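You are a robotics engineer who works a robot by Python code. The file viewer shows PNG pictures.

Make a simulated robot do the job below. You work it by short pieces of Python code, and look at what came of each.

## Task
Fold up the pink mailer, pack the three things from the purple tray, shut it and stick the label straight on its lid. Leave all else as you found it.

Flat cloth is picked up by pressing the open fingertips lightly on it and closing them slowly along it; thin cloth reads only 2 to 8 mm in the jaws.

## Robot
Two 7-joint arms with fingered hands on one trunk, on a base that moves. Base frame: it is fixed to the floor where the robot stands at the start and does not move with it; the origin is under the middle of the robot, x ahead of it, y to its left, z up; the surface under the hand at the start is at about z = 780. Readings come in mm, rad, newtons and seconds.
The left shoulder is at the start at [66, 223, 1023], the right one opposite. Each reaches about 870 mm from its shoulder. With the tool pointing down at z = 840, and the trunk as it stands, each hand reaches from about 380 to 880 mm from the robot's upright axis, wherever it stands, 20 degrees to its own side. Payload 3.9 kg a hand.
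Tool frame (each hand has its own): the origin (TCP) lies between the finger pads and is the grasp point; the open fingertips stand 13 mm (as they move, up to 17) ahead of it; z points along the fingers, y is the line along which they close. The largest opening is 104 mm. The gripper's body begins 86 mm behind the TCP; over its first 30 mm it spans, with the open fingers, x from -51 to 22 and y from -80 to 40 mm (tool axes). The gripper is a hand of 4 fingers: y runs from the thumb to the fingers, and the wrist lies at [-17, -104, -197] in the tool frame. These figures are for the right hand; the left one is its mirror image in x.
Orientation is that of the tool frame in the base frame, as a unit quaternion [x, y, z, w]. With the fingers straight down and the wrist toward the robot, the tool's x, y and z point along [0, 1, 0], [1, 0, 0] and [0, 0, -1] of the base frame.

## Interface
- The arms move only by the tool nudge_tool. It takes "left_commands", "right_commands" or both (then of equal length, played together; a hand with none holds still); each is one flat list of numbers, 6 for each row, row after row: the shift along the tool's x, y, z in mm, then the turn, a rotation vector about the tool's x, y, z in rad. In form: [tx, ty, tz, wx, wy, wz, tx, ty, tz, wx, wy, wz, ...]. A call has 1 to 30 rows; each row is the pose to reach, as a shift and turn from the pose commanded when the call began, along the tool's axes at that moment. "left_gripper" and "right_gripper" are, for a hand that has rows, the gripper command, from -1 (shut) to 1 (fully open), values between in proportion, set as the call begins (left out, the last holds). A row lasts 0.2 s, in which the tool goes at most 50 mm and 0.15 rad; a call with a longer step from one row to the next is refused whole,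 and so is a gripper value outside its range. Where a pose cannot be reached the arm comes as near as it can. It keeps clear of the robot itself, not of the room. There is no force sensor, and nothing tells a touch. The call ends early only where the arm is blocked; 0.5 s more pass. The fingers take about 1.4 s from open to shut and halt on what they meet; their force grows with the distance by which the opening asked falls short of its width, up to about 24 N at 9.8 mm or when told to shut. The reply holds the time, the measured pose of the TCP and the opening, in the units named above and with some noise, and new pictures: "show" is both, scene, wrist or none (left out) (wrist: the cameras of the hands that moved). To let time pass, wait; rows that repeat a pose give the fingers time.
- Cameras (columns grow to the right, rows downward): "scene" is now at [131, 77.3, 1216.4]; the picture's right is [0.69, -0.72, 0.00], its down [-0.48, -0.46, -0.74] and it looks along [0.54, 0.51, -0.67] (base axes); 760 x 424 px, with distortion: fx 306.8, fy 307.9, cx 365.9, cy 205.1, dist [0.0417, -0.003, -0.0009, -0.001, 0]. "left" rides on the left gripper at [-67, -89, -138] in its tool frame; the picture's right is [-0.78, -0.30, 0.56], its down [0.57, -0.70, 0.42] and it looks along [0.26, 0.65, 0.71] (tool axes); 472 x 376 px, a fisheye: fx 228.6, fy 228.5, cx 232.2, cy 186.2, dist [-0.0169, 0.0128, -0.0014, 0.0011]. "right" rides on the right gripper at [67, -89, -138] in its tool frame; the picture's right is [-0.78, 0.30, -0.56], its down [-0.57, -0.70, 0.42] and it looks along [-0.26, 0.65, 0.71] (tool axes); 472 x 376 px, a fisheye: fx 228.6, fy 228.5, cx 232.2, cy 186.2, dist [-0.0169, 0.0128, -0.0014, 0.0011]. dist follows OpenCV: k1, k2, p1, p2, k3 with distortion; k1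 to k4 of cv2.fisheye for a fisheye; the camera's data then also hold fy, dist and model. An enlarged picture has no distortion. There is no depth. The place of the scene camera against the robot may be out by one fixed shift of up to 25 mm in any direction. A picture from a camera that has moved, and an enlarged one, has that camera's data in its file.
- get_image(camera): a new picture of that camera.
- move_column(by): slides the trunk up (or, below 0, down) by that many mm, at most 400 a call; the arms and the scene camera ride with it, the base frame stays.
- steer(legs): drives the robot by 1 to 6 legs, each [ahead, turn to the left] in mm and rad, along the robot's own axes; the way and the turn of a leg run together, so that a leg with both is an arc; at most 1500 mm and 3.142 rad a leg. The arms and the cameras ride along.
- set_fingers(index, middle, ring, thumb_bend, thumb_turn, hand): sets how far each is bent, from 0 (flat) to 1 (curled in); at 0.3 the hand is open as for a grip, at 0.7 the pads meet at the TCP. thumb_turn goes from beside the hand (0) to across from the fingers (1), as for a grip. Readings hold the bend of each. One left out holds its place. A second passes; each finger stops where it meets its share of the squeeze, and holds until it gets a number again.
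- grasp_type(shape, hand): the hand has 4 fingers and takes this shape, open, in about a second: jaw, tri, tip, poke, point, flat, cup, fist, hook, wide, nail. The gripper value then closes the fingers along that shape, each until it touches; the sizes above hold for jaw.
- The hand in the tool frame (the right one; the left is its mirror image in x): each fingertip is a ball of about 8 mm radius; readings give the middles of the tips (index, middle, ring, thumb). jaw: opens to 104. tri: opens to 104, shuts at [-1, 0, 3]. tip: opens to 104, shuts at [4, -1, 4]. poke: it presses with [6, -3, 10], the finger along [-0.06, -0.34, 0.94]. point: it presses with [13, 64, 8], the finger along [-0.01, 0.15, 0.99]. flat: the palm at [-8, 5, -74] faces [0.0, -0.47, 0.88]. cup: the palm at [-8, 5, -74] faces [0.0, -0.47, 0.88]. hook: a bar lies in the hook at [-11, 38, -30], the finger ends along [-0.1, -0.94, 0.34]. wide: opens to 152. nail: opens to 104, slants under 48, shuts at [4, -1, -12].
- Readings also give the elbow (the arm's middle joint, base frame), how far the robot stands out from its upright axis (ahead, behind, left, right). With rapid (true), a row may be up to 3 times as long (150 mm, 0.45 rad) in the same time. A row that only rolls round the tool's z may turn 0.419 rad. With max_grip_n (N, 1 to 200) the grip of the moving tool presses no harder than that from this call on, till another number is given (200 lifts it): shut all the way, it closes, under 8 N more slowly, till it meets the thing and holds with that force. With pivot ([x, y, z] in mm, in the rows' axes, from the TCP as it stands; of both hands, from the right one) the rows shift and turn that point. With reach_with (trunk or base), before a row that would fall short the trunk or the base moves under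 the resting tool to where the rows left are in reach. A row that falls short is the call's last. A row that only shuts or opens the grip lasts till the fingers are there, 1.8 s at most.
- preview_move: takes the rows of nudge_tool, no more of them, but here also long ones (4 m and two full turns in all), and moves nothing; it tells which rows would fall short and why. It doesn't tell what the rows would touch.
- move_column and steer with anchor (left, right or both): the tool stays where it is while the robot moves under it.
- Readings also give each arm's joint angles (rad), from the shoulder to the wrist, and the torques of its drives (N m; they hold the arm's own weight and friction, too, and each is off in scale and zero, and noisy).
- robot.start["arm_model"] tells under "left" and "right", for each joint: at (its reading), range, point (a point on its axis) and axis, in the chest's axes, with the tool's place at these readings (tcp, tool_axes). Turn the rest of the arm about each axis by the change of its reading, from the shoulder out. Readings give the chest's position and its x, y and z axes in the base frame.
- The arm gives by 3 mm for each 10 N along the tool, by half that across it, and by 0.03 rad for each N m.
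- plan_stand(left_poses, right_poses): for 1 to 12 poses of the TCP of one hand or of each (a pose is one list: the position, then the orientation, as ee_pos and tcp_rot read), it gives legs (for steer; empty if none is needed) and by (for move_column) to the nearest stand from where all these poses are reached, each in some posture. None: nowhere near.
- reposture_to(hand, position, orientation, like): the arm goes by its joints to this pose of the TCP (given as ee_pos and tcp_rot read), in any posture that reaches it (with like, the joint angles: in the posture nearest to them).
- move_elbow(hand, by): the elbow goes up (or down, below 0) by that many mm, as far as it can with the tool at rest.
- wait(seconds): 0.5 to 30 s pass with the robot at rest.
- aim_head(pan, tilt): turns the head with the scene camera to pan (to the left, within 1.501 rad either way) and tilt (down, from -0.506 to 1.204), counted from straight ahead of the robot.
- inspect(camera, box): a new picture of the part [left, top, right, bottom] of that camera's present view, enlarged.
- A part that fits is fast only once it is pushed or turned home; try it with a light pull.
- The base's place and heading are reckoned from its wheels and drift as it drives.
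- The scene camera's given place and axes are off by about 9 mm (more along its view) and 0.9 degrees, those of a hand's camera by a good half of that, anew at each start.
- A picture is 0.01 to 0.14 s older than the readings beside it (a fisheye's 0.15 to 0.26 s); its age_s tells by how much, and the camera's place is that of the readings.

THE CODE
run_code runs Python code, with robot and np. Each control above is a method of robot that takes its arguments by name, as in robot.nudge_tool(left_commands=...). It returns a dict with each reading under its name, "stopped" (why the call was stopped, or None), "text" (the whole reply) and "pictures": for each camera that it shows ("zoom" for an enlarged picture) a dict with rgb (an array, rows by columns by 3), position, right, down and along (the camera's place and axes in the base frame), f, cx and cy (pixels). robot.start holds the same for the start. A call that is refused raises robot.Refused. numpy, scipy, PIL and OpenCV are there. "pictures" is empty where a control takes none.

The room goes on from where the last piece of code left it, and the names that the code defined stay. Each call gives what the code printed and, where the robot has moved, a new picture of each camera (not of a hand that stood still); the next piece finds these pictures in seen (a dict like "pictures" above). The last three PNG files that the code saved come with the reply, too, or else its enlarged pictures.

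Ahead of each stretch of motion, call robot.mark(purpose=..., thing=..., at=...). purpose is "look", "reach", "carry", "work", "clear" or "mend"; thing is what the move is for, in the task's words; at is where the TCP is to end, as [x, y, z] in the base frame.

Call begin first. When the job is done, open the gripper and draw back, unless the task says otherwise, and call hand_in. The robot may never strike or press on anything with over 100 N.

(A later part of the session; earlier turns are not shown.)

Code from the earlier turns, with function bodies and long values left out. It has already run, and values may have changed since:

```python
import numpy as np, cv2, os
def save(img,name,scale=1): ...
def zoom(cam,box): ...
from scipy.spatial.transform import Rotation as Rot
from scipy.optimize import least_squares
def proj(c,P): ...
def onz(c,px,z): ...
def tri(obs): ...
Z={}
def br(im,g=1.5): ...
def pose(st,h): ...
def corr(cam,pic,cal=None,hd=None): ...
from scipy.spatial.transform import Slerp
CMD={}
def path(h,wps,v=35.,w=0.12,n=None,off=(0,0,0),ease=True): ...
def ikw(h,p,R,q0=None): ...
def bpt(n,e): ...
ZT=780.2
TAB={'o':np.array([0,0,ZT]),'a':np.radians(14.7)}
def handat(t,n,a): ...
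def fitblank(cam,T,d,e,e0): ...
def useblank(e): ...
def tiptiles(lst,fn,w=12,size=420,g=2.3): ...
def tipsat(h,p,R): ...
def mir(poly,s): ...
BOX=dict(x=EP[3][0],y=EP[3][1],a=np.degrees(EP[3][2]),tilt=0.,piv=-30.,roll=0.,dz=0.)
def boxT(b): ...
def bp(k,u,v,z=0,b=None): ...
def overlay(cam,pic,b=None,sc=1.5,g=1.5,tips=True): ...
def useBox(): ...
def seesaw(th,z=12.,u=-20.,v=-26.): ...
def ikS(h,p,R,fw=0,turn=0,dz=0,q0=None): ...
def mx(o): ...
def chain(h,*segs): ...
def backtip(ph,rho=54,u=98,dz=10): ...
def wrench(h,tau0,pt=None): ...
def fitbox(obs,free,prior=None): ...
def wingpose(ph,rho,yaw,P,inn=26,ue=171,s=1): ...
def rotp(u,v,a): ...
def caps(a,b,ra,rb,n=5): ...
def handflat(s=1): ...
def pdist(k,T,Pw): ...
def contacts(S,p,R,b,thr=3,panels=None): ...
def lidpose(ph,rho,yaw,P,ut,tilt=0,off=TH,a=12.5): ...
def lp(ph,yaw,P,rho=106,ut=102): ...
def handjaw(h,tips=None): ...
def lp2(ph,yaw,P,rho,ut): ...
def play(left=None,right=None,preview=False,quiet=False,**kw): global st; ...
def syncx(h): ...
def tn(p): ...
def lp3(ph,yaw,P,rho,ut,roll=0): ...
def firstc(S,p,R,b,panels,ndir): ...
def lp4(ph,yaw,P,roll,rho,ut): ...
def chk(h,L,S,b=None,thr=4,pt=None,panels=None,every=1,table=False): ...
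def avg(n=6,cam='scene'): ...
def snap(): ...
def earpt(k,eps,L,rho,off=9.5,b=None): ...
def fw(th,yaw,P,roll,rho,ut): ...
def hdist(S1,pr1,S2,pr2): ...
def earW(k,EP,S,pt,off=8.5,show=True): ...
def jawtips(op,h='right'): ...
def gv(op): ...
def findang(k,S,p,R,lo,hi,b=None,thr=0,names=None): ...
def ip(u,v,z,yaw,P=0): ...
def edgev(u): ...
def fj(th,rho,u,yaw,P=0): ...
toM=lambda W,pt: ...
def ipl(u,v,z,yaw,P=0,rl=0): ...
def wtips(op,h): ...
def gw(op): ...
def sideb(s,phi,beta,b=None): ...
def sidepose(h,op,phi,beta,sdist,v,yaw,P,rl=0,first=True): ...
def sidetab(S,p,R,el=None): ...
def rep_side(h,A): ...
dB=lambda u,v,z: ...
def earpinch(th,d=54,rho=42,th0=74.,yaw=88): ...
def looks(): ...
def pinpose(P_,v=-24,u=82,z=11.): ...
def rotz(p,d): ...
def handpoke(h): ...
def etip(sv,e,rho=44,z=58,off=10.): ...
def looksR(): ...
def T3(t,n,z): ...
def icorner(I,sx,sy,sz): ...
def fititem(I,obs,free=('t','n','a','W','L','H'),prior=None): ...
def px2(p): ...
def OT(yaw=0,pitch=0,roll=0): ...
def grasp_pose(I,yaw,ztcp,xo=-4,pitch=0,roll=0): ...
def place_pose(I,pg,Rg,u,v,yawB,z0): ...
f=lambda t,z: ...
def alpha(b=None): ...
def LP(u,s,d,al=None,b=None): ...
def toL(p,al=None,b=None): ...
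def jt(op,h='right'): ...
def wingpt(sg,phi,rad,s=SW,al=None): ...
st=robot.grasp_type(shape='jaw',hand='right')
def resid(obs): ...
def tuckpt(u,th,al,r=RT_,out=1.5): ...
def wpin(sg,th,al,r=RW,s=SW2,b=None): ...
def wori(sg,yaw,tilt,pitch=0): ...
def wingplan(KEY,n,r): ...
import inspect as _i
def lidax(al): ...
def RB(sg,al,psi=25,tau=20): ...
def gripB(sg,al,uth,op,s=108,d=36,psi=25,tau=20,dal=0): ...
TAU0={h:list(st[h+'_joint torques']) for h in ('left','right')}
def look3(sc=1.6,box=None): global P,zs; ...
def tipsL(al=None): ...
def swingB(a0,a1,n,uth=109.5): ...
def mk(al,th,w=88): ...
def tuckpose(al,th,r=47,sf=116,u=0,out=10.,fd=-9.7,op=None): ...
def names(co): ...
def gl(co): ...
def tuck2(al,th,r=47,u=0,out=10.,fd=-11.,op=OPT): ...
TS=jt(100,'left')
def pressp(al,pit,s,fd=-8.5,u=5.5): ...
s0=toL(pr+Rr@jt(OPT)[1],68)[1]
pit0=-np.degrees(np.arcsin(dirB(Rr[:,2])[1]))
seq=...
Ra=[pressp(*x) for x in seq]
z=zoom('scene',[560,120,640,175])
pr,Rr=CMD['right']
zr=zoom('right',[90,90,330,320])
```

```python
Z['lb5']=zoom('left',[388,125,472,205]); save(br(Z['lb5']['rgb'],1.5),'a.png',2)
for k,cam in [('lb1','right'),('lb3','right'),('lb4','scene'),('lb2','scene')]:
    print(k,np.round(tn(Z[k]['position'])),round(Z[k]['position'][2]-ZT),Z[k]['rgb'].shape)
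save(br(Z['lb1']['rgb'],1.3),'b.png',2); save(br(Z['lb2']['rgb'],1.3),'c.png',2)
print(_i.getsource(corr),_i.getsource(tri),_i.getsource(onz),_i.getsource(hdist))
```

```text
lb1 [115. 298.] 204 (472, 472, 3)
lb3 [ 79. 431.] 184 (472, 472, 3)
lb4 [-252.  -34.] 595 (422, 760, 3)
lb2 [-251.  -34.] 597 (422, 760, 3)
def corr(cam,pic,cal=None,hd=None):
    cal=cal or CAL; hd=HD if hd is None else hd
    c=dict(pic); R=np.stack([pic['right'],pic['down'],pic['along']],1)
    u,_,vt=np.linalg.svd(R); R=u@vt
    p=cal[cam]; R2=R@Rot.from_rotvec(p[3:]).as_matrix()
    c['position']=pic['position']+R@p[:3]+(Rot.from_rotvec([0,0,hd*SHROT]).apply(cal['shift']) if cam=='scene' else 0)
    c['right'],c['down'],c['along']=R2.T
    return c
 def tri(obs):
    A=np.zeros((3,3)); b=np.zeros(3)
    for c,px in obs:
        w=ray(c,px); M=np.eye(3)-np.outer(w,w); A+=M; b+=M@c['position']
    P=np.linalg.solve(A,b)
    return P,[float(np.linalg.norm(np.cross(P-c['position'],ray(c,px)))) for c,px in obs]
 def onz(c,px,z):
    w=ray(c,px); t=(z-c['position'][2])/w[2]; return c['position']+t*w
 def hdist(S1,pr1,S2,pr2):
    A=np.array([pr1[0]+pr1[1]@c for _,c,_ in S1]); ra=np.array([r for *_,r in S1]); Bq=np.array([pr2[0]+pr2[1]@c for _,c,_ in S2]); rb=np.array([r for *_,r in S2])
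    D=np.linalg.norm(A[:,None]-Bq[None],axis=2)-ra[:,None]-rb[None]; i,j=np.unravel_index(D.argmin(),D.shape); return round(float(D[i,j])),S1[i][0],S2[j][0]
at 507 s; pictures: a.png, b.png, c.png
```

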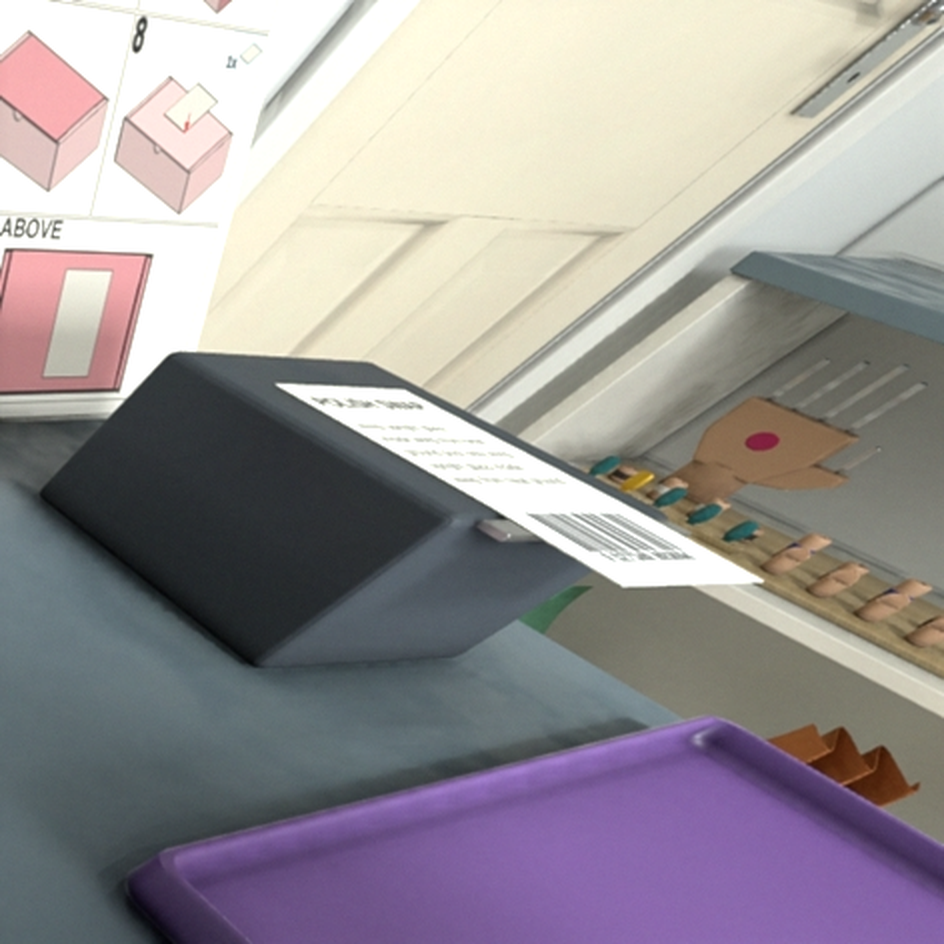

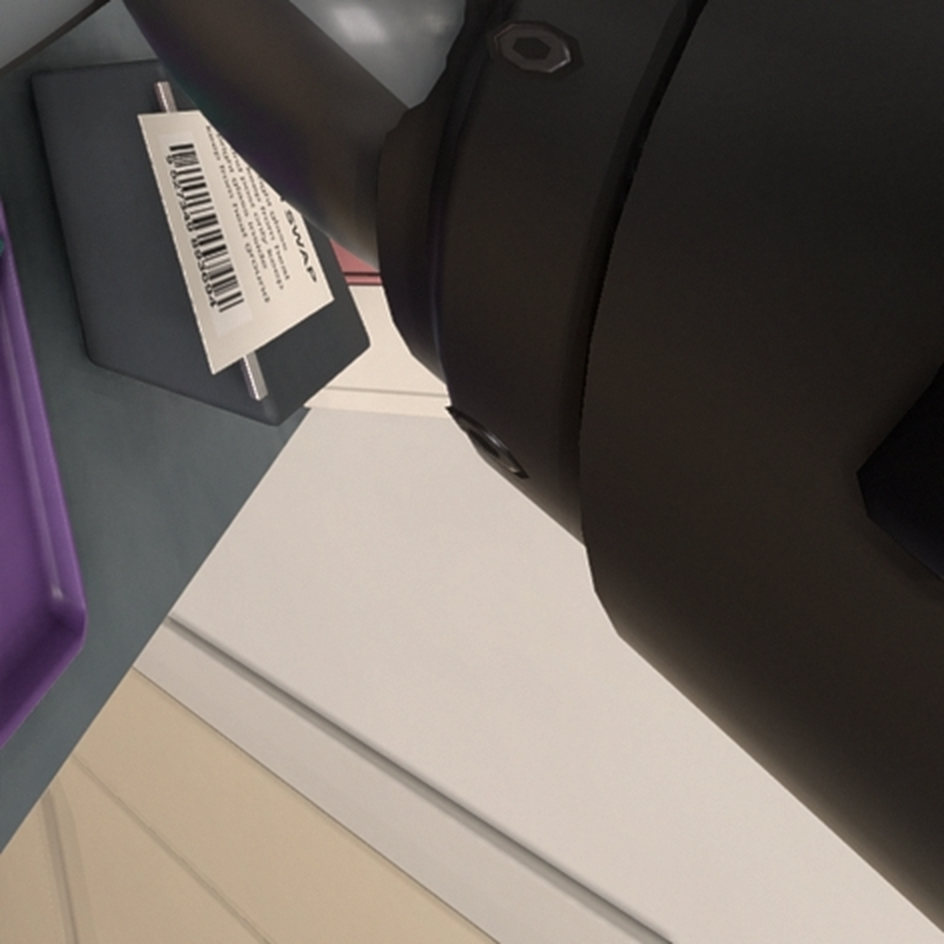

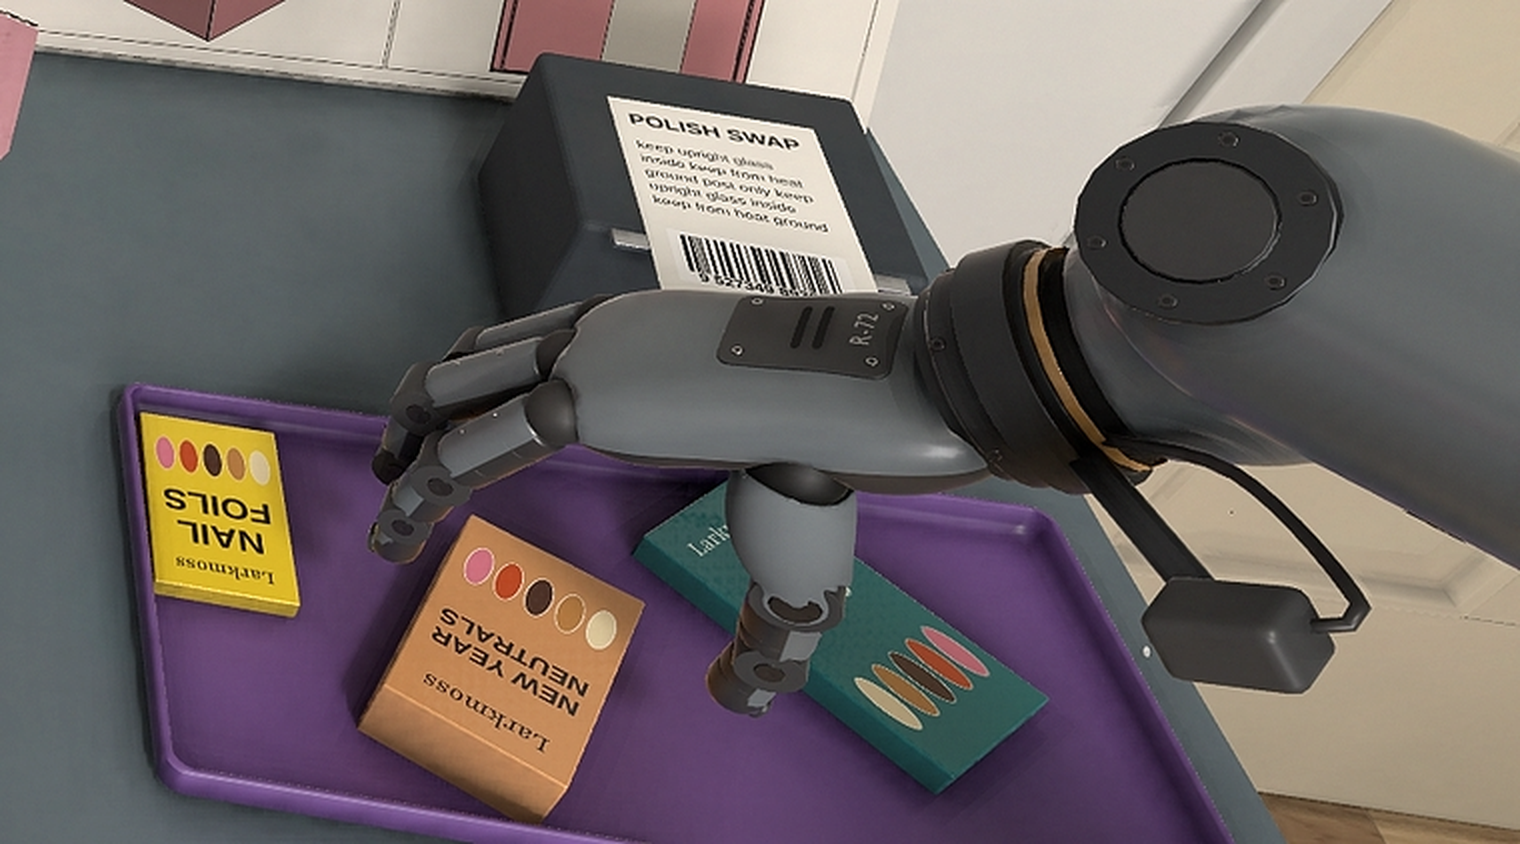

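```python
LOBS=[('left',Z['lb5'],{'BL':(274,384),'BR':(403,390),'FL':(621,586),'FR':(764,581)}),
('right',Z['lb1'],{'FL':(138,115),'FR':(212,374),'BR':(334,298)}),
('scene',Z['lb2'],{'BL':(607,97),'BR':(814,129)}),
('right',Z['lb3'],{'BL':(373,277),'BR':(727,443),'FL':(495,755),'FR':(877,818)}),
('scene',Z['lb4'],{'BL':(611,331),'BR':(931,382),'FL':(697,638)})]
CS={'BL':(-1,1),'BR':(1,1),'FL':(-1,-1),'FR':(1,-1)}
def labc(x,k):
    t_,n_,z_,a_,W_,L_=x[:6]; a_=np.radians(a_); du,dv=CS[k][0]*W_/2,CS[k][1]*L_/2
    return T3(t_+du*np.cos(a_)-dv*np.sin(a_),n_+du*np.sin(a_)+dv*np.cos(a_),z_)
def lres(x,shift=True):
    r_=[]
    for i,(cam,pic,d) in enumerate(LOBS):
        c_=corr(cam,pic); sh=x[6+3*i:9+3*i]
        for k,px in d.items():
            Pw=labc(x,k)+sh; r_+=list((proj(c_,Pw)-px2(px))/c_['f']*np.linalg.norm(Pw-c_['position'])/0.4)
        r_+=list(sh/(1.5 if cam=='scene' else 3))
    return r_
sol=least_squares(lres,[198,605,62,0,78,112]+[0]*15); LAB=sol.x[:6]
print(np.round(LAB,1),np.round(sol.x[6:].reshape(-1,3),1),np.sqrt(np.mean(sol.fun**2)))
for k in CS: print(k,np.round(tn(labc(LAB,k)),1))
for nm,o in [('barL',[('left','lb5',(489,526)),('right','lb1',(163,85)),('scene','lb4',(619,553))])]:
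    Pw,e_=tri([(corr(c_,Z[k]),px2(px)) for c_,k,px in o]); print(nm,np.round(tn(Pw)),round(Pw[2]-ZT,1),e_)
c_=corr('scene',Z['lb4'])
for nm,px,zz in [('disp FL bottom',(470,725),0),('disp FR bottom',(965,815),0),('bar FL',(619,555),LAB[2]-1),('bar FR',(1082,632),LAB[2]-1),('disp top FL',(575,530),LAB[2]-1)]: print(nm,np.round(tn(onz(c_,px2(px),ZT+zz))))
c_=corr('scene',Z['lb2'])
for nm,px,zz in [('tray BL',(128,383),17),('tray BR',(1047,506),17),('tray FL',(165,785),17)]: print(nm,np.round(tn(onz(c_,px2(px),ZT+zz))))
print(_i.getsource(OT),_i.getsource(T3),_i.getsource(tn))
```

```text
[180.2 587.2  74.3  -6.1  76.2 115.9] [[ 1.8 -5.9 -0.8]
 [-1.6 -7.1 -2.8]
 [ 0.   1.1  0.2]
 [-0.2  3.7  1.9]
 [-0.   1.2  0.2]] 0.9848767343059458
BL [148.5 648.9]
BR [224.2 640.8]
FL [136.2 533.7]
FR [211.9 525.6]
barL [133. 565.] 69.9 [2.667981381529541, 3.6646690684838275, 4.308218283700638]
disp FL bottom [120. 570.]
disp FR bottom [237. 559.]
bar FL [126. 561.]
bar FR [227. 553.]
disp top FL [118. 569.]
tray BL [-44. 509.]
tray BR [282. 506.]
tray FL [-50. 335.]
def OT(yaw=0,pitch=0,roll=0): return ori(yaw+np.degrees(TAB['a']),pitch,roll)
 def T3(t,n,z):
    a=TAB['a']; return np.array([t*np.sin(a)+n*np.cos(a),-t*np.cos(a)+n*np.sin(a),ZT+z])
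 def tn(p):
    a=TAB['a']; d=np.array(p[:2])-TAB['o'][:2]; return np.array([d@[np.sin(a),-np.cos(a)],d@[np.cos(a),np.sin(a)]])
at 507 s; pictures: none, as the robot has not moved
```

```python
def RU(head,th):
    """thumb-up pinch: head = heading in base frame (rad), th = tilt down (deg)"""
    t=np.radians(th); fw=np.array([np.cos(head),np.sin(head),0]); up=np.array([0,0,1.])
    z_=fw*np.cos(t)-up*np.sin(t); y_=-up*np.cos(t)-fw*np.sin(t); return np.column_stack([np.cross(y_,z_),y_,z_])
PIN=np.array([0,-0.3,4.0])
def labgrasp(th,dep=11,back=0,dz=0):
    hd=TAB['a']+np.radians(LAB[3]); fw=np.array([np.cos(hd),np.sin(hd),0]); R=RU(hd,th)
    e_=(labc(LAB,'FL')+labc(LAB,'FR'))/2
    return (e_+fw*(dep-back)+[0,0,dz]-R@PIN,R)
for th in (10,15,20):
    p,R=labgrasp(th)
    for op in (0,26):
        lo=sorted([(round((p+R@c_)[2]-ZT-r_,1),n_,int(tn(p+R@c_)[1])) for n_,c_,r_ in handjaw('right',jt(op))])[:2]
        print(th,op,lo)
    for s7 in (-1.2,):
        q0=np.array(st['right_joint angles']); q0[6]=s7
        q,e,er,el=ikw('right',p,R,q0); print('  ',round(e,1),round(er,3),np.round(q,2),np.round(tn(el)),round(el[2]-ZT))
# roll path about the flange axis
AX=np.array([0,0.61,0.79]); AX/=np.linalg.norm(AX); WR=np.array([-17,-104,-197.])
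def rollpath(h,tgt,sign,n,lift=25,bow=None):
    pa,Ra_=CMD[h]; pb,Rb=tgt
    M=Rot.from_rotvec(AX*np.pi*sign).as_matrix(); Rb0=Rb@M.T
    Sl=Slerp([0,1],Rot.from_matrix([Ra_,Rb0])); out=[]
    for i in range(1,n+1):
        x=i/n; xe=0.7*x+0.3*(0.5-0.5*np.cos(np.pi*x))
        R_=Sl(xe).as_matrix()@Rot.from_rotvec(AX*np.pi*sign*x).as_matrix()
        out.append((pa+(pb-pa)*xe+np.array([0,0,lift*np.sin(np.pi*xe)]),R_))
    return out
pre=labgrasp(15,back=55,dz=22)
for sign in (1,-1):
    L=rollpath('right',pre,sign,24,lift=30); q=None; print('sign',sign)
    for i,(p,R) in enumerate(L):
        q,e,er,el=ikw('right',p,R,q)
        if i%4==3: print(i,np.round(tn(p)),round(p[2]-ZT),round(e,1),np.round(q,2))
```

```text
10 0 [(np.float64(34.5), 'middle', 500), (np.float64(34.5), 'middle', 500)]
10 26 [(np.float64(26.0), 'middle', 497), (np.float64(26.0), 'middle', 497)]
   0.0 0.0 [ 0.93  1.26 -1.49  1.5   0.56 -0.49 -1.79] [226.  63.] 368
15 0 [(np.float64(38.3), 'middle', 498), (np.float64(38.3), 'middle', 498)]
15 26 [(np.float64(30.1), 'middle', 494), (np.float64(30.1), 'middle', 494)]
   0.0 0.0 [ 1.01  1.26 -1.52  1.5   0.81 -0.54 -1.97] [222.  71.] 380
20 0 [(np.float64(42.2), 'middle', 496), (np.float64(42.2), 'middle', 496)]
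20 26 [(np.float64(34.4), 'middle', 491), (np.float64(34.4), 'middle', 491)]
   0.0 0.0 [ 1.06  1.24 -1.53  1.48  1.02 -0.62 -2.15] [217.  79.] 387
sign 1
3 [-235.  357.] 132 0.0 [ 0.88  0.72 -1.15  2.06  0.45 -1.55  1.99]
7 [-155.  382.] 140 0.0 [ 0.3   0.27 -0.51  2.04 -0.03 -1.64  1.76]
11 [-65. 410.] 140 0.0 [ 0.18  0.12 -0.22  2.03 -0.07 -1.56  1.96]
15 [ 25. 437.] 130 0.0 [ 0.2   0.01  0.04  1.94 -0.06 -1.47  2.21]
19 [105. 462.] 113 0.0 [ 0.35 -0.14  0.36  1.78 -0.12 -1.39  2.45]
23 [169. 482.] 97 0.0 [ 0.92 -0.36  1.17  1.57 -0.45 -1.23  2.45]
sign -1
3 [-235.  357.] 132 0.0 [ 1.36  0.76 -1.54  1.99  0.72 -1.37  1.24]
7 [-155.  382.] 140 0.0 [ 1.26  0.92 -1.47  2.03  0.7  -1.32  0.6 ]
11 [-65. 410.] 140 0.0 [ 1.08  1.08 -1.34  2.05  0.64 -1.24 -0.06]
15 [ 25. 437.] 130 0.0 [ 0.87  1.22 -1.18  2.02  0.61 -1.1  -0.73]
19 [105. 462.] 113 0.0 [ 0.73  1.32 -1.12  1.92  0.63 -0.9  -1.37]
23 [169. 482.] 97 0.0 [ 0.85  1.43 -1.36  1.78  0.69 -0.63 -1.9 ]
at 507 s; pictures: none, as the robot has not moved
```

```python
TH0=14
pre=labgrasp(TH0,back=48,dz=10)
L=rollpath('right',pre,-1,24,lift=32)
BOX['lid']=92+90-BOX['Bk']
chk('right',L[:10],handjaw('right',jt(45)),thr=25,panels=['lid','tR','F'])
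print(min(hdist(handjaw('right',jt(45)),x,handjaw('left',TS),CMD['left']) for x in L))
print([int(min((p+R@c_)[2]-ZT-r_ for n_,c_,r_ in handjaw('right',jt(26)))) for p,R in L])
LL=[CMD['right']]+L; print(max(np.linalg.norm(a[0]-b[0]) for a,b in zip(LL,LL[1:])),max(Rot.from_matrix(a[1].T@b[1]).magnitude() for a,b in zip(LL,LL[1:])))
play(right=L,preview=True)
```

```text
0 [ 13 -68 125] e0 q4 1.96 el [ 366 -219  384] {}
1 [ 28 -63 127] e0 q4 1.97 el [ 375 -221  386] {}
2 [ 44 -57 129] e0 q4 1.98 el [ 384 -223  391] {}
3 [ 62 -51 131] e0 q4 1.99 el [ 394 -226  393] {}
4 [ 81 -44 133] e0 q4 2.00 el [ 405 -230  393] {}
5 [100 -37 135] e0 q4 2.01 el [ 416 -236  392] {}
6 [121 -30 136] e0 q4 2.02 el [ 429 -242  389] {}
7 [142 -22 138] e0 q4 2.02 el [ 441 -249  385] {}
8 [164 -15 138] e0 q4 2.03 el [ 453 -257  381] {}
9 [186  -7 138] e0 q4 2.03 el [ 466 -266  376] {}
(74, 'index', 'cam')
[111, 112, 113, 114, 115, 116, 116, 116, 115, 114, 112, 109, 106, 102, 97, 92, 87, 81, 74, 65, 58, 50, 44, 39]
24.143332799037335 0.1290230700483786
24 rows; every row is in reach
at 507 s; pictures: scene
```

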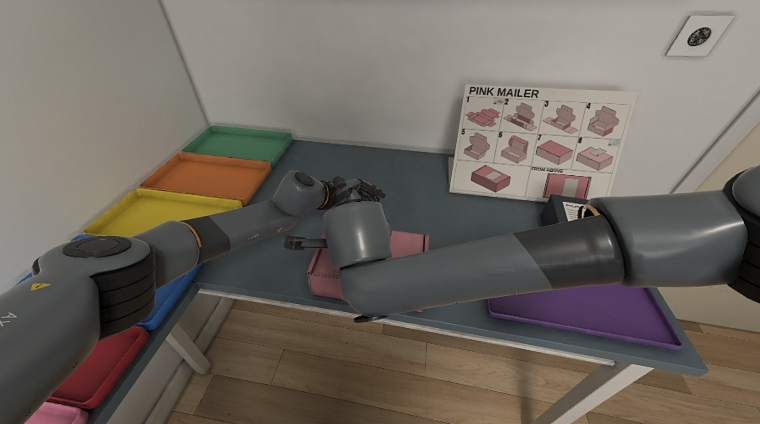

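```python
robot.mark(purpose='reach',thing="the label",at=[float(x) for x in labgrasp(TH0)[0]])
r=play(right=L,right_gripper=gv(28))
TAU0['right']=list(st['right_joint torques'])
Z['lb6']=zoom('right',[90,60,330,290]); save(br(Z['lb6']['rgb'],1.5),'a.png',2)
Z['lb7']=zoom('left',[388,125,472,205]); save(br(Z['lb7']['rgb'],1.5),'b.png',2)
Z['bx1']=zoom('scene',[295,205,445,320]); save(br(Z['bx1']['rgb'],1.3),'c.png',2)
p,R=pose(st,'right'); print([(np.round(tn(p+R@np.array(t)),1).tolist(),round((p+R@np.array(t))[2]-ZT,1)) for t in st['right_fingertips']])
```

```text
rows 24 took 5.3
right tcp [464.7  89.   86.1] meas-cmd [ 1.3 -2.6  1.1] rot [-0.001 -0.002 -0.005] gap 27.5 elbow [ 528. -328.  458.] q [ 1.46  1.37 -2.21  1.7   0.43 -0.38 -1.35]
   tips [[473.5, 87.0, 63.5], [453.9, 88.8, 64.0], [433.5, 87.2, 63.6], [465.2, 97.0, 107.8]] bend [0.59, 0.59, 0.59, 0.6, 1.0] tau [14.0, 4.79, 6.34, -2.27, -0.51, -0.15, 0.09]
[([179.7, 483.9], np.float64(63.5)), ([160.2, 486.3], np.float64(64.0)), ([139.7, 485.2], np.float64(63.6)), ([171.7, 494.2], np.float64(107.8))]
at 513 s; pictures: scene, right, a.png, b.png, c.png
```

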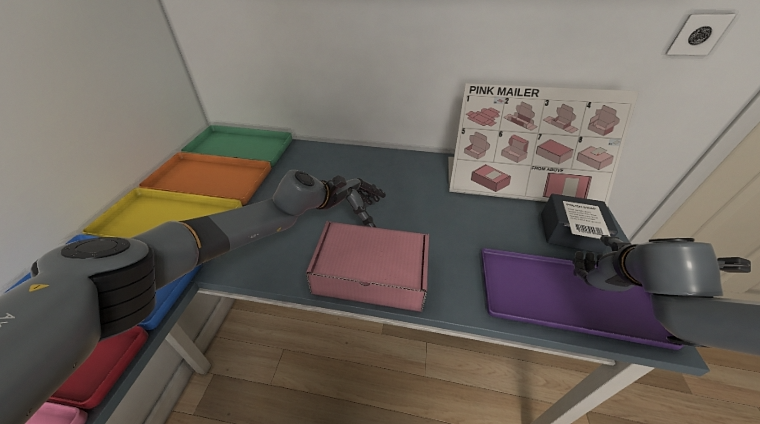

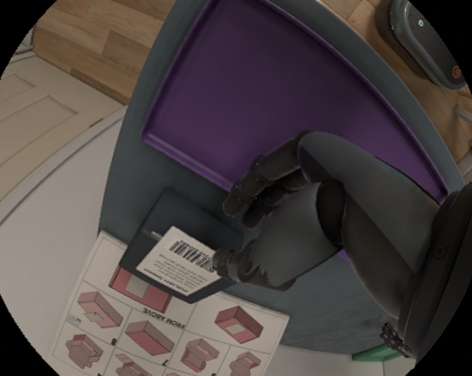

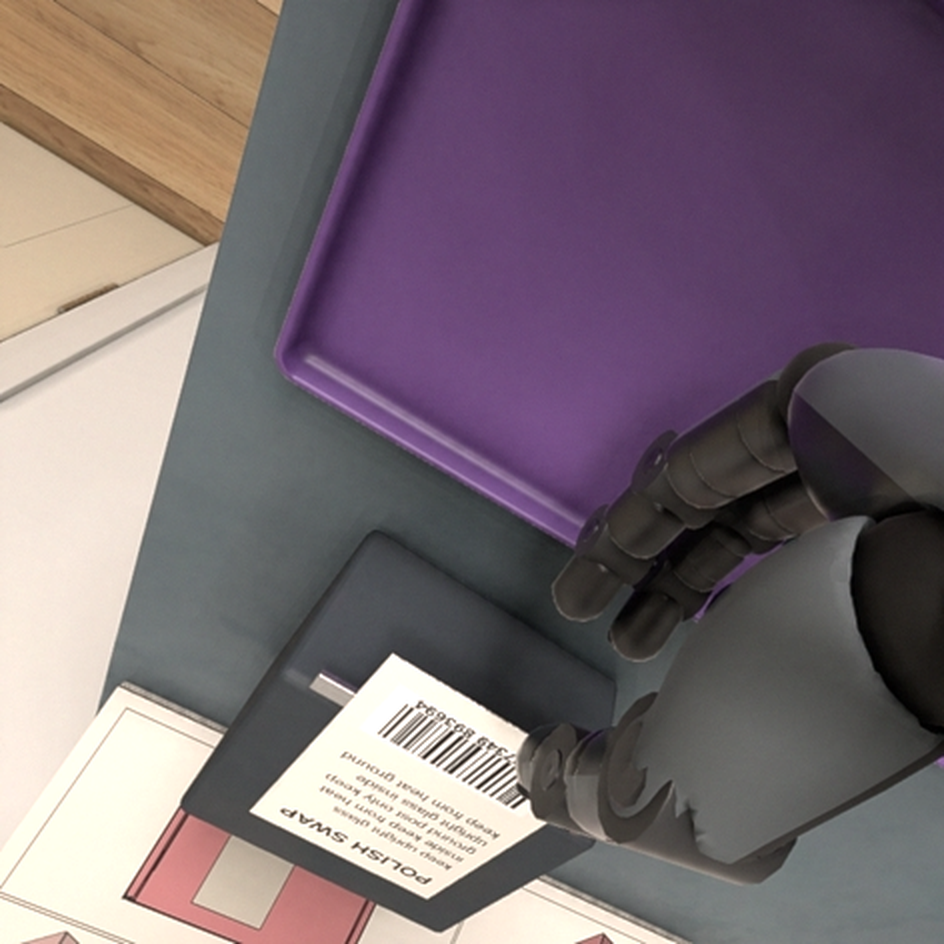

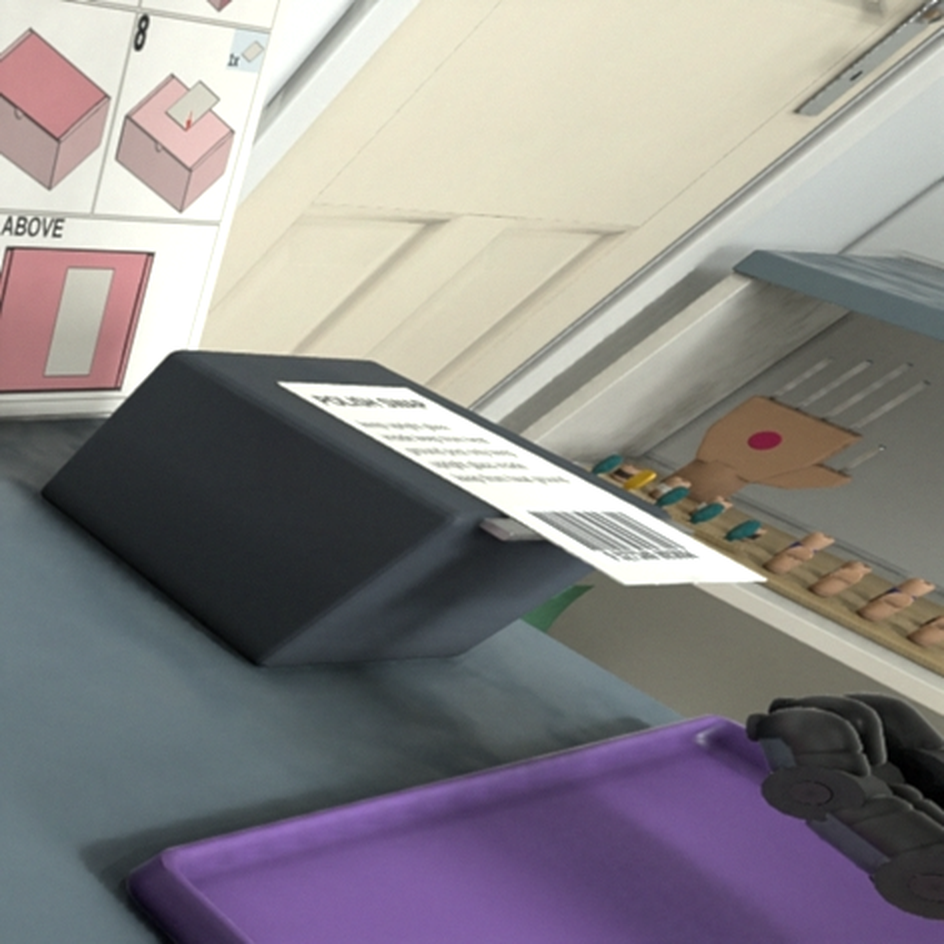

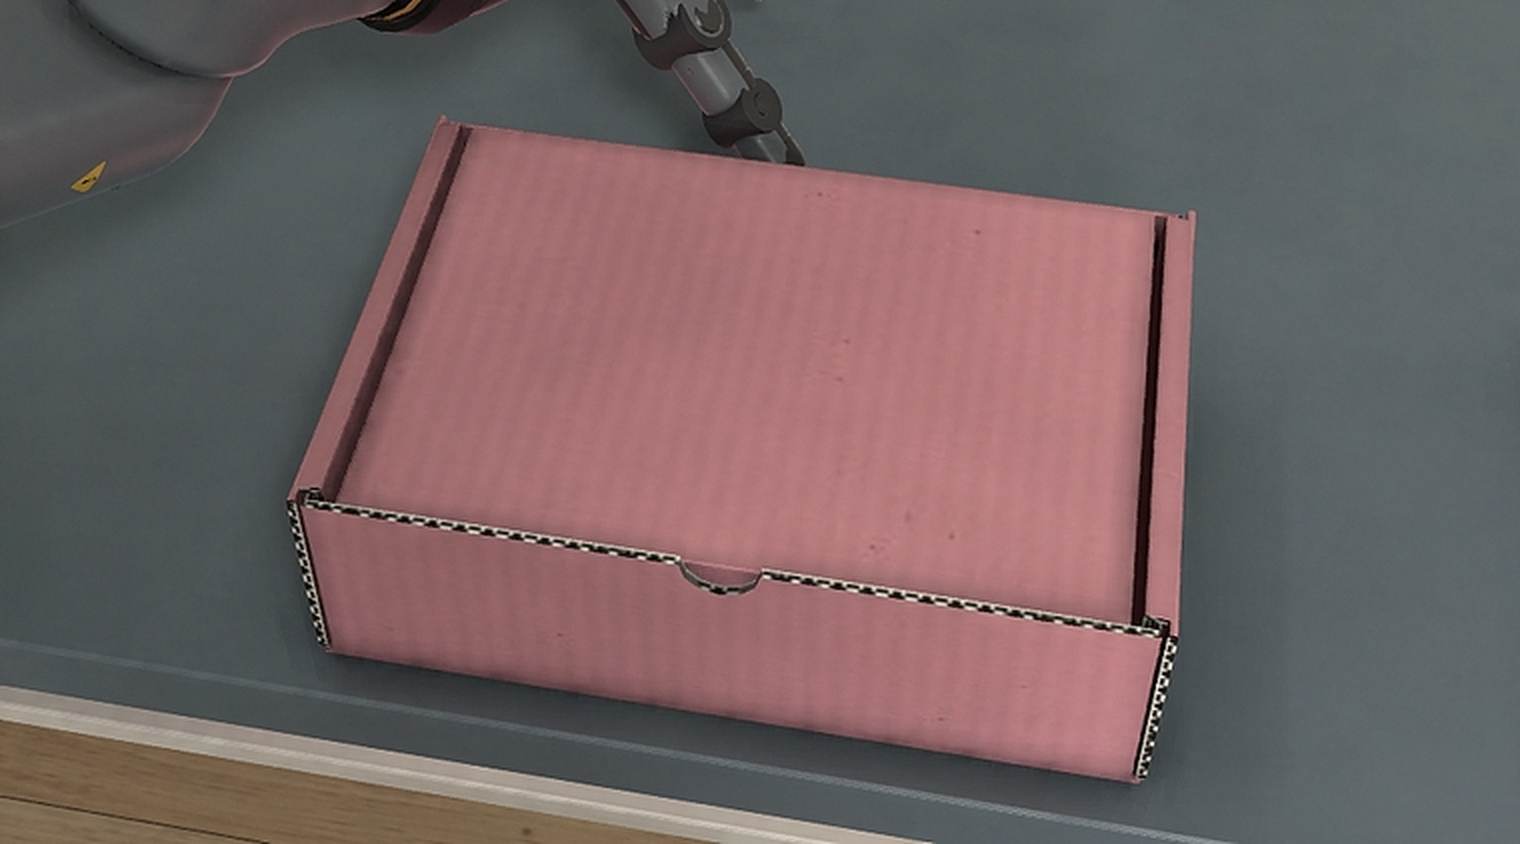

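```python
Z['lb8']=zoom('scene',[535,190,645,280]); im=cv2.resize(br(Z['lb8']['rgb'],1.5),None,fx=2,fy=2,interpolation=cv2.INTER_CUBIC)
def marks(im,cam,pic,pts,sc=2,col=(0,255,0)):
    c_=corr(cam,pic)
    for Pw in pts:
        q_=(proj(c_,np.array(Pw))+0.5)*sc-0.5; cv2.drawMarker(im,tuple(int(v) for v in np.round(q_)),col,cv2.MARKER_CROSS,12,1)
    return im
def tipsW(h): 
    p_,R_=pose(st,h); return [p_+R_@np.array(t) for t in st[h+'_fingertips']]
save(marks(im,'scene',Z['lb8'],[labc(LAB,k) for k in CS]+tipsW('right')),'a.png')
Z['lb9']=zoom('right',[120,190,250,320]); im=cv2.resize(br(Z['lb9']['rgb'],1.2),None,fx=2,fy=2,interpolation=cv2.INTER_CUBIC)
save(marks(im,'right',Z['lb9'],[labc(LAB,k) for k in CS]+tipsW('right')),'b.png')
im=cv2.resize(br(Z['lb7']['rgb'],1.5),None,fx=2,fy=2,interpolation=cv2.INTER_CUBIC)
save(marks(im,'left',Z['lb7'],[labc(LAB,k) for k in CS]+tipsW('right')),'c.png')
```

```text
at 513 s; pictures: a.png, b.png, c.png
```

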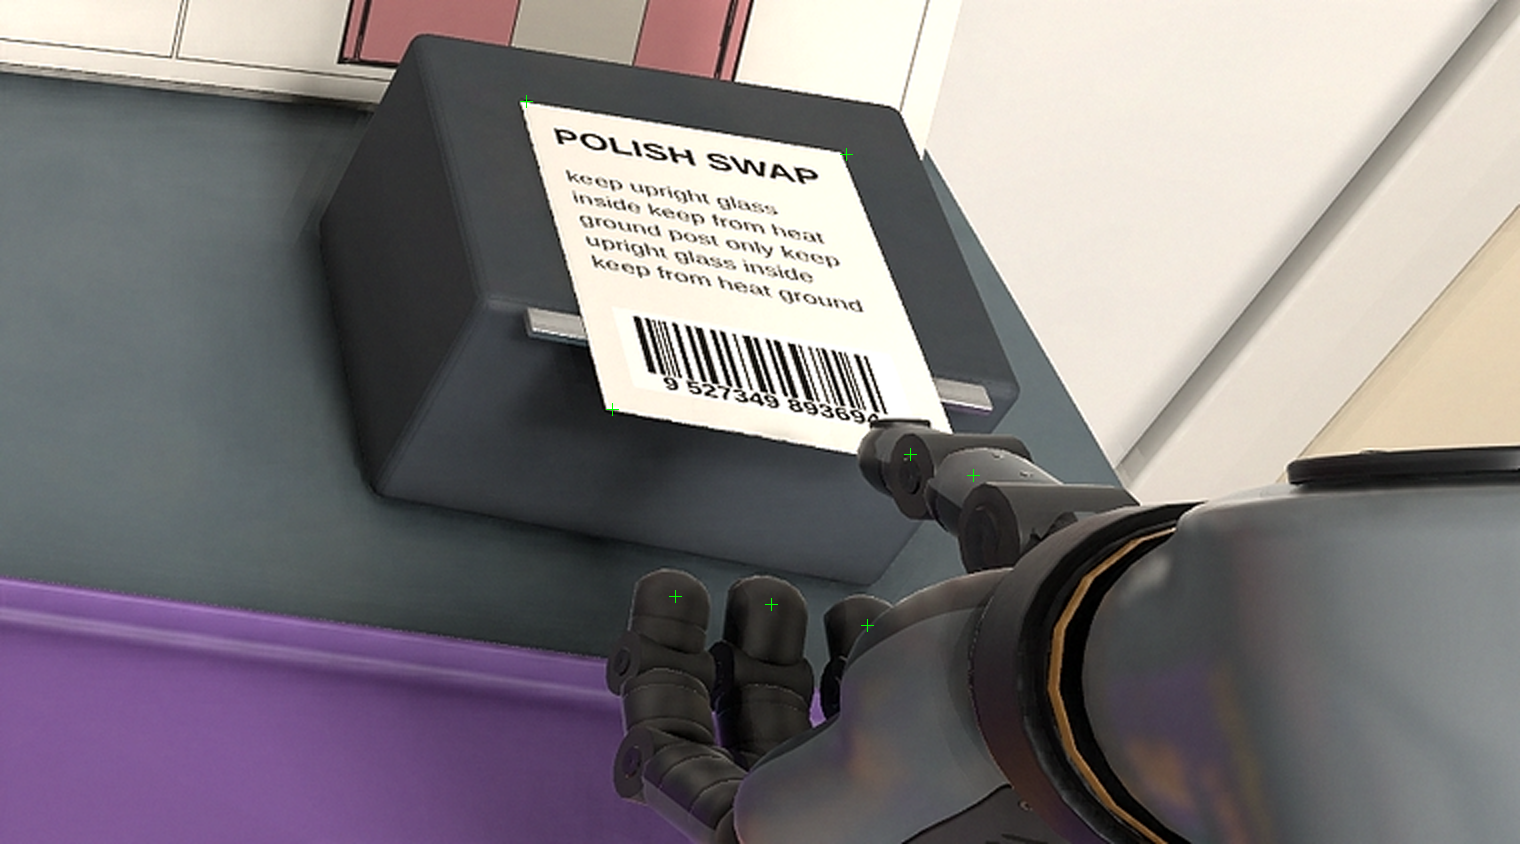

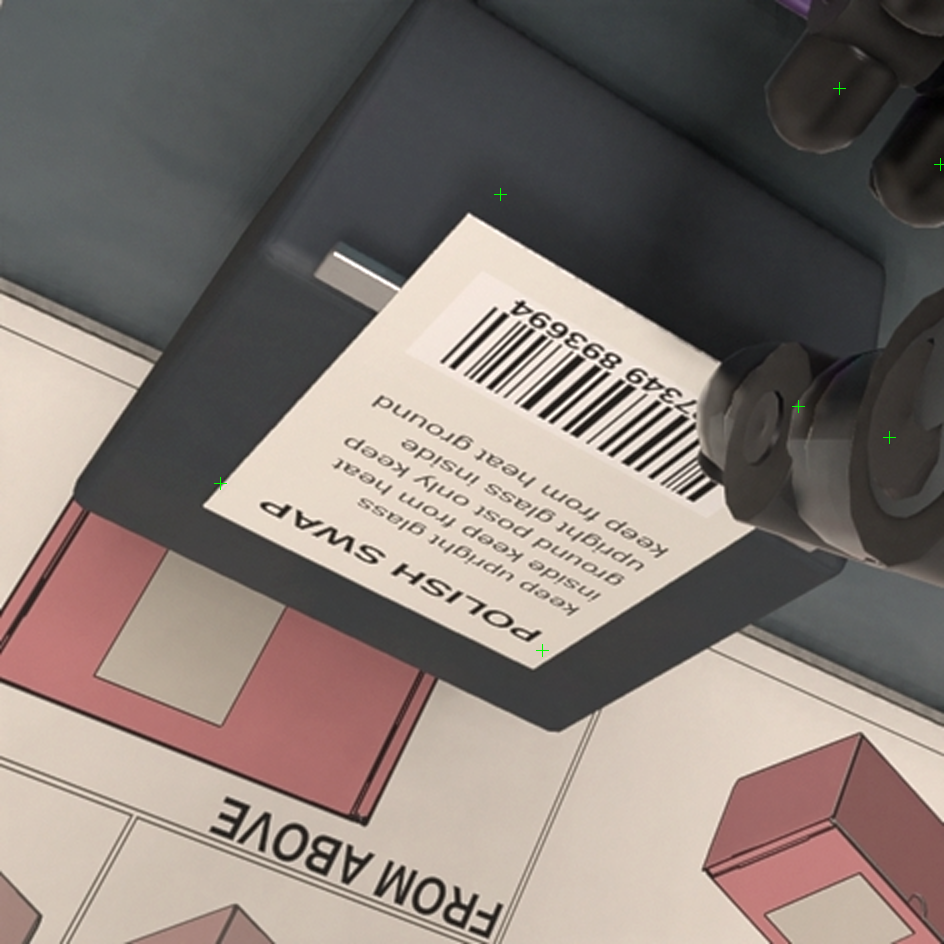

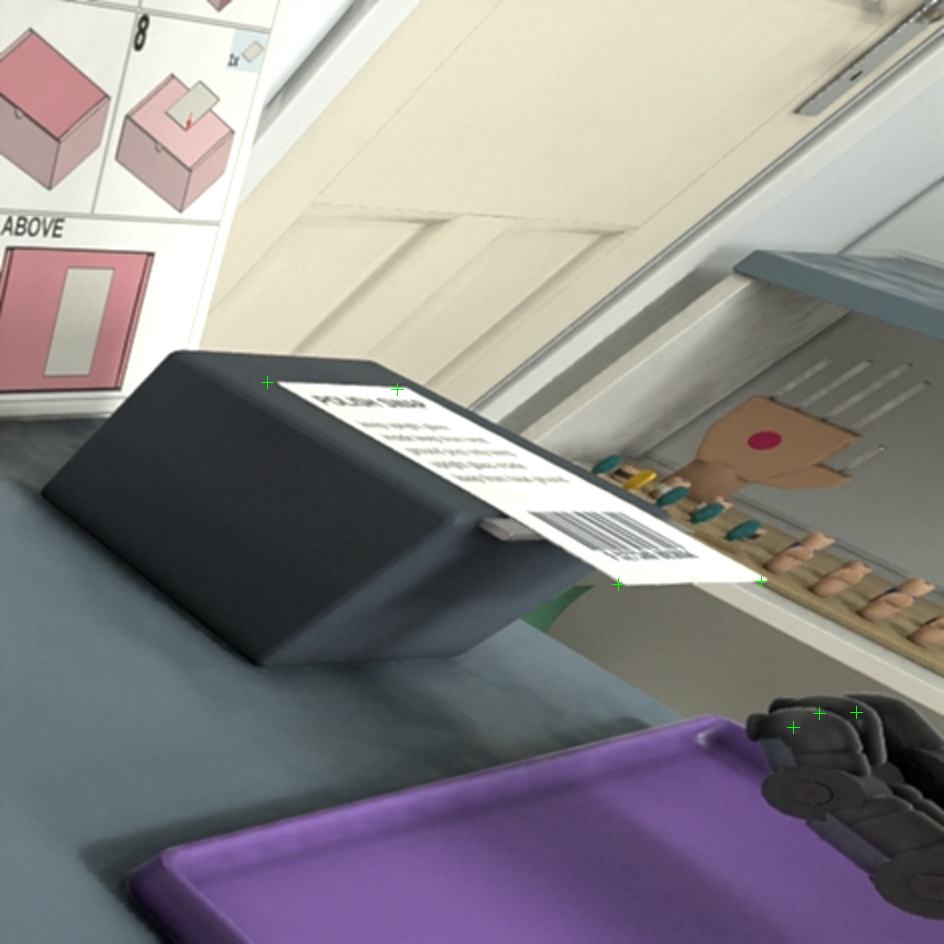

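```python
LOBS=[('right',Z['lb9'],{'FR':(468,213),'BR':(204,506),'BL':(533,669)}),
('scene',Z['lb8'],{'BL':(520,100),'BR':(843,154),'FL':(607,408)}),
('left',Z['lb7'],{'BL':(277,382),'FL':(624,584),'FR':(767,579)}),
('right',Z['lb3'],{'BL':(373,277),'BR':(727,443),'FL':(495,755),'FR':(877,818)}),
('right',Z['lb1'],{'FL':(138,115),'FR':(212,374),'BR':(334,298)})]
sol=least_squares(lres,list(LAB)+[0]*15); LAB=sol.x[:6]
print(np.round(LAB,1),np.round(sol.x[6:].reshape(-1,3),1),np.sqrt(np.mean(sol.fun**2)))
for k in CS: print(k,np.round(tn(labc(LAB,k)),1))
for k in ('BL','BR'):
    Pw,e_=tri([(corr(c_,pic),px2(d[k])) for c_,pic,d in LOBS[:2]]); print(k,np.round(tn(Pw),1),round(Pw[2]-ZT,1),np.round(e_,1))
c_=corr('scene',Z['lb8'])
for nm,px in [('bar FL',(528,325)),('bar FR',(992,400))]: print(nm,np.round(tn(onz(c_,px2(px),ZT+LAB[2]-1)),1))
print(np.round(tn(pose(st,'right')[0]),1),np.round(tn(CMD['right'][0]),1))
```

```text
[180.7 586.6  75.   -5.9  76.4 115.2] [[ 1.8 -0.3  3.7]
 [-0.6  1.9 -0.1]
 [ 1.9 -5.  -1. ]
 [ 0.1  4.3  1.2]
 [-1.5 -6.4 -3.4]] 1.2700561747325005
BL [148.6 647.9]
BR [224.6 640. ]
FL [136.8 533.3]
FR [212.7 525.4]
BL [147.8 650.3] 75.8 [2. 2.]
BR [223.7 640.6] 77.0 [2.5 2.5]
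bar FL [124.9 560.3]
bar FR [226.  552.3]
[171.  486.2] [169.7 488.9]
at 513 s; pictures: none, as the robot has not moved
```

```python
g=labgrasp(TH0,dep=13,dz=-0.3)
L=path('right',[labgrasp(TH0,dep=11,back=22,dz=1),g],n=5)
robot.mark(purpose='reach',thing="the label",at=[float(x) for x in g[0]])
r=play(right=L)
print([(np.round(tn(t),1).tolist(),round(t[2]-ZT,1)) for t in tipsW('right')])
def show(cam,box,fn,pts,g=1.4,key=None):
    z_=zoom(cam,box); im=cv2.resize(br(z_['rgb'],g),None,fx=2,fy=2,interpolation=cv2.INTER_CUBIC)
    save(marks(im,cam,z_,pts),fn)
    if key: Z[key]=z_
    return z_
pts=[labc(LAB,k) for k in CS]+tipsW('right')
show('scene',[535,190,645,280],'a.png',pts); show('right',[110,150,290,330],'b.png',pts,1.2,'lb10'); show('left',[400,135,472,205],'c.png',pts);
```

```text
rows 5 took 1.4
right tcp [468.6 139.6  77. ] meas-cmd [ 0.6 -1.7  1.6] rot [-0.001 -0.002 -0.008] gap 27.5 elbow [ 496. -292.  444.] q [ 1.47  1.2  -2.24  1.48  0.58 -0.28 -1.41]
   tips [[477.4, 137.5, 54.4], [457.8, 139.4, 54.9], [437.4, 137.7, 54.5], [469.1, 147.6, 98.7]] bend [0.59, 0.59, 0.59, 0.6, 1.0] tau [16.16, 5.63, 5.73, -3.39, -0.43, -0.13, 0.1]
[([185.0, 534.3], np.float64(54.4)), ([165.4, 536.7], np.float64(54.9)), ([145.0, 535.6], np.float64(54.5)), ([177.0, 544.6], np.float64(98.7))]
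at 514 s; pictures: scene, right, a.png, b.png, c.png
```

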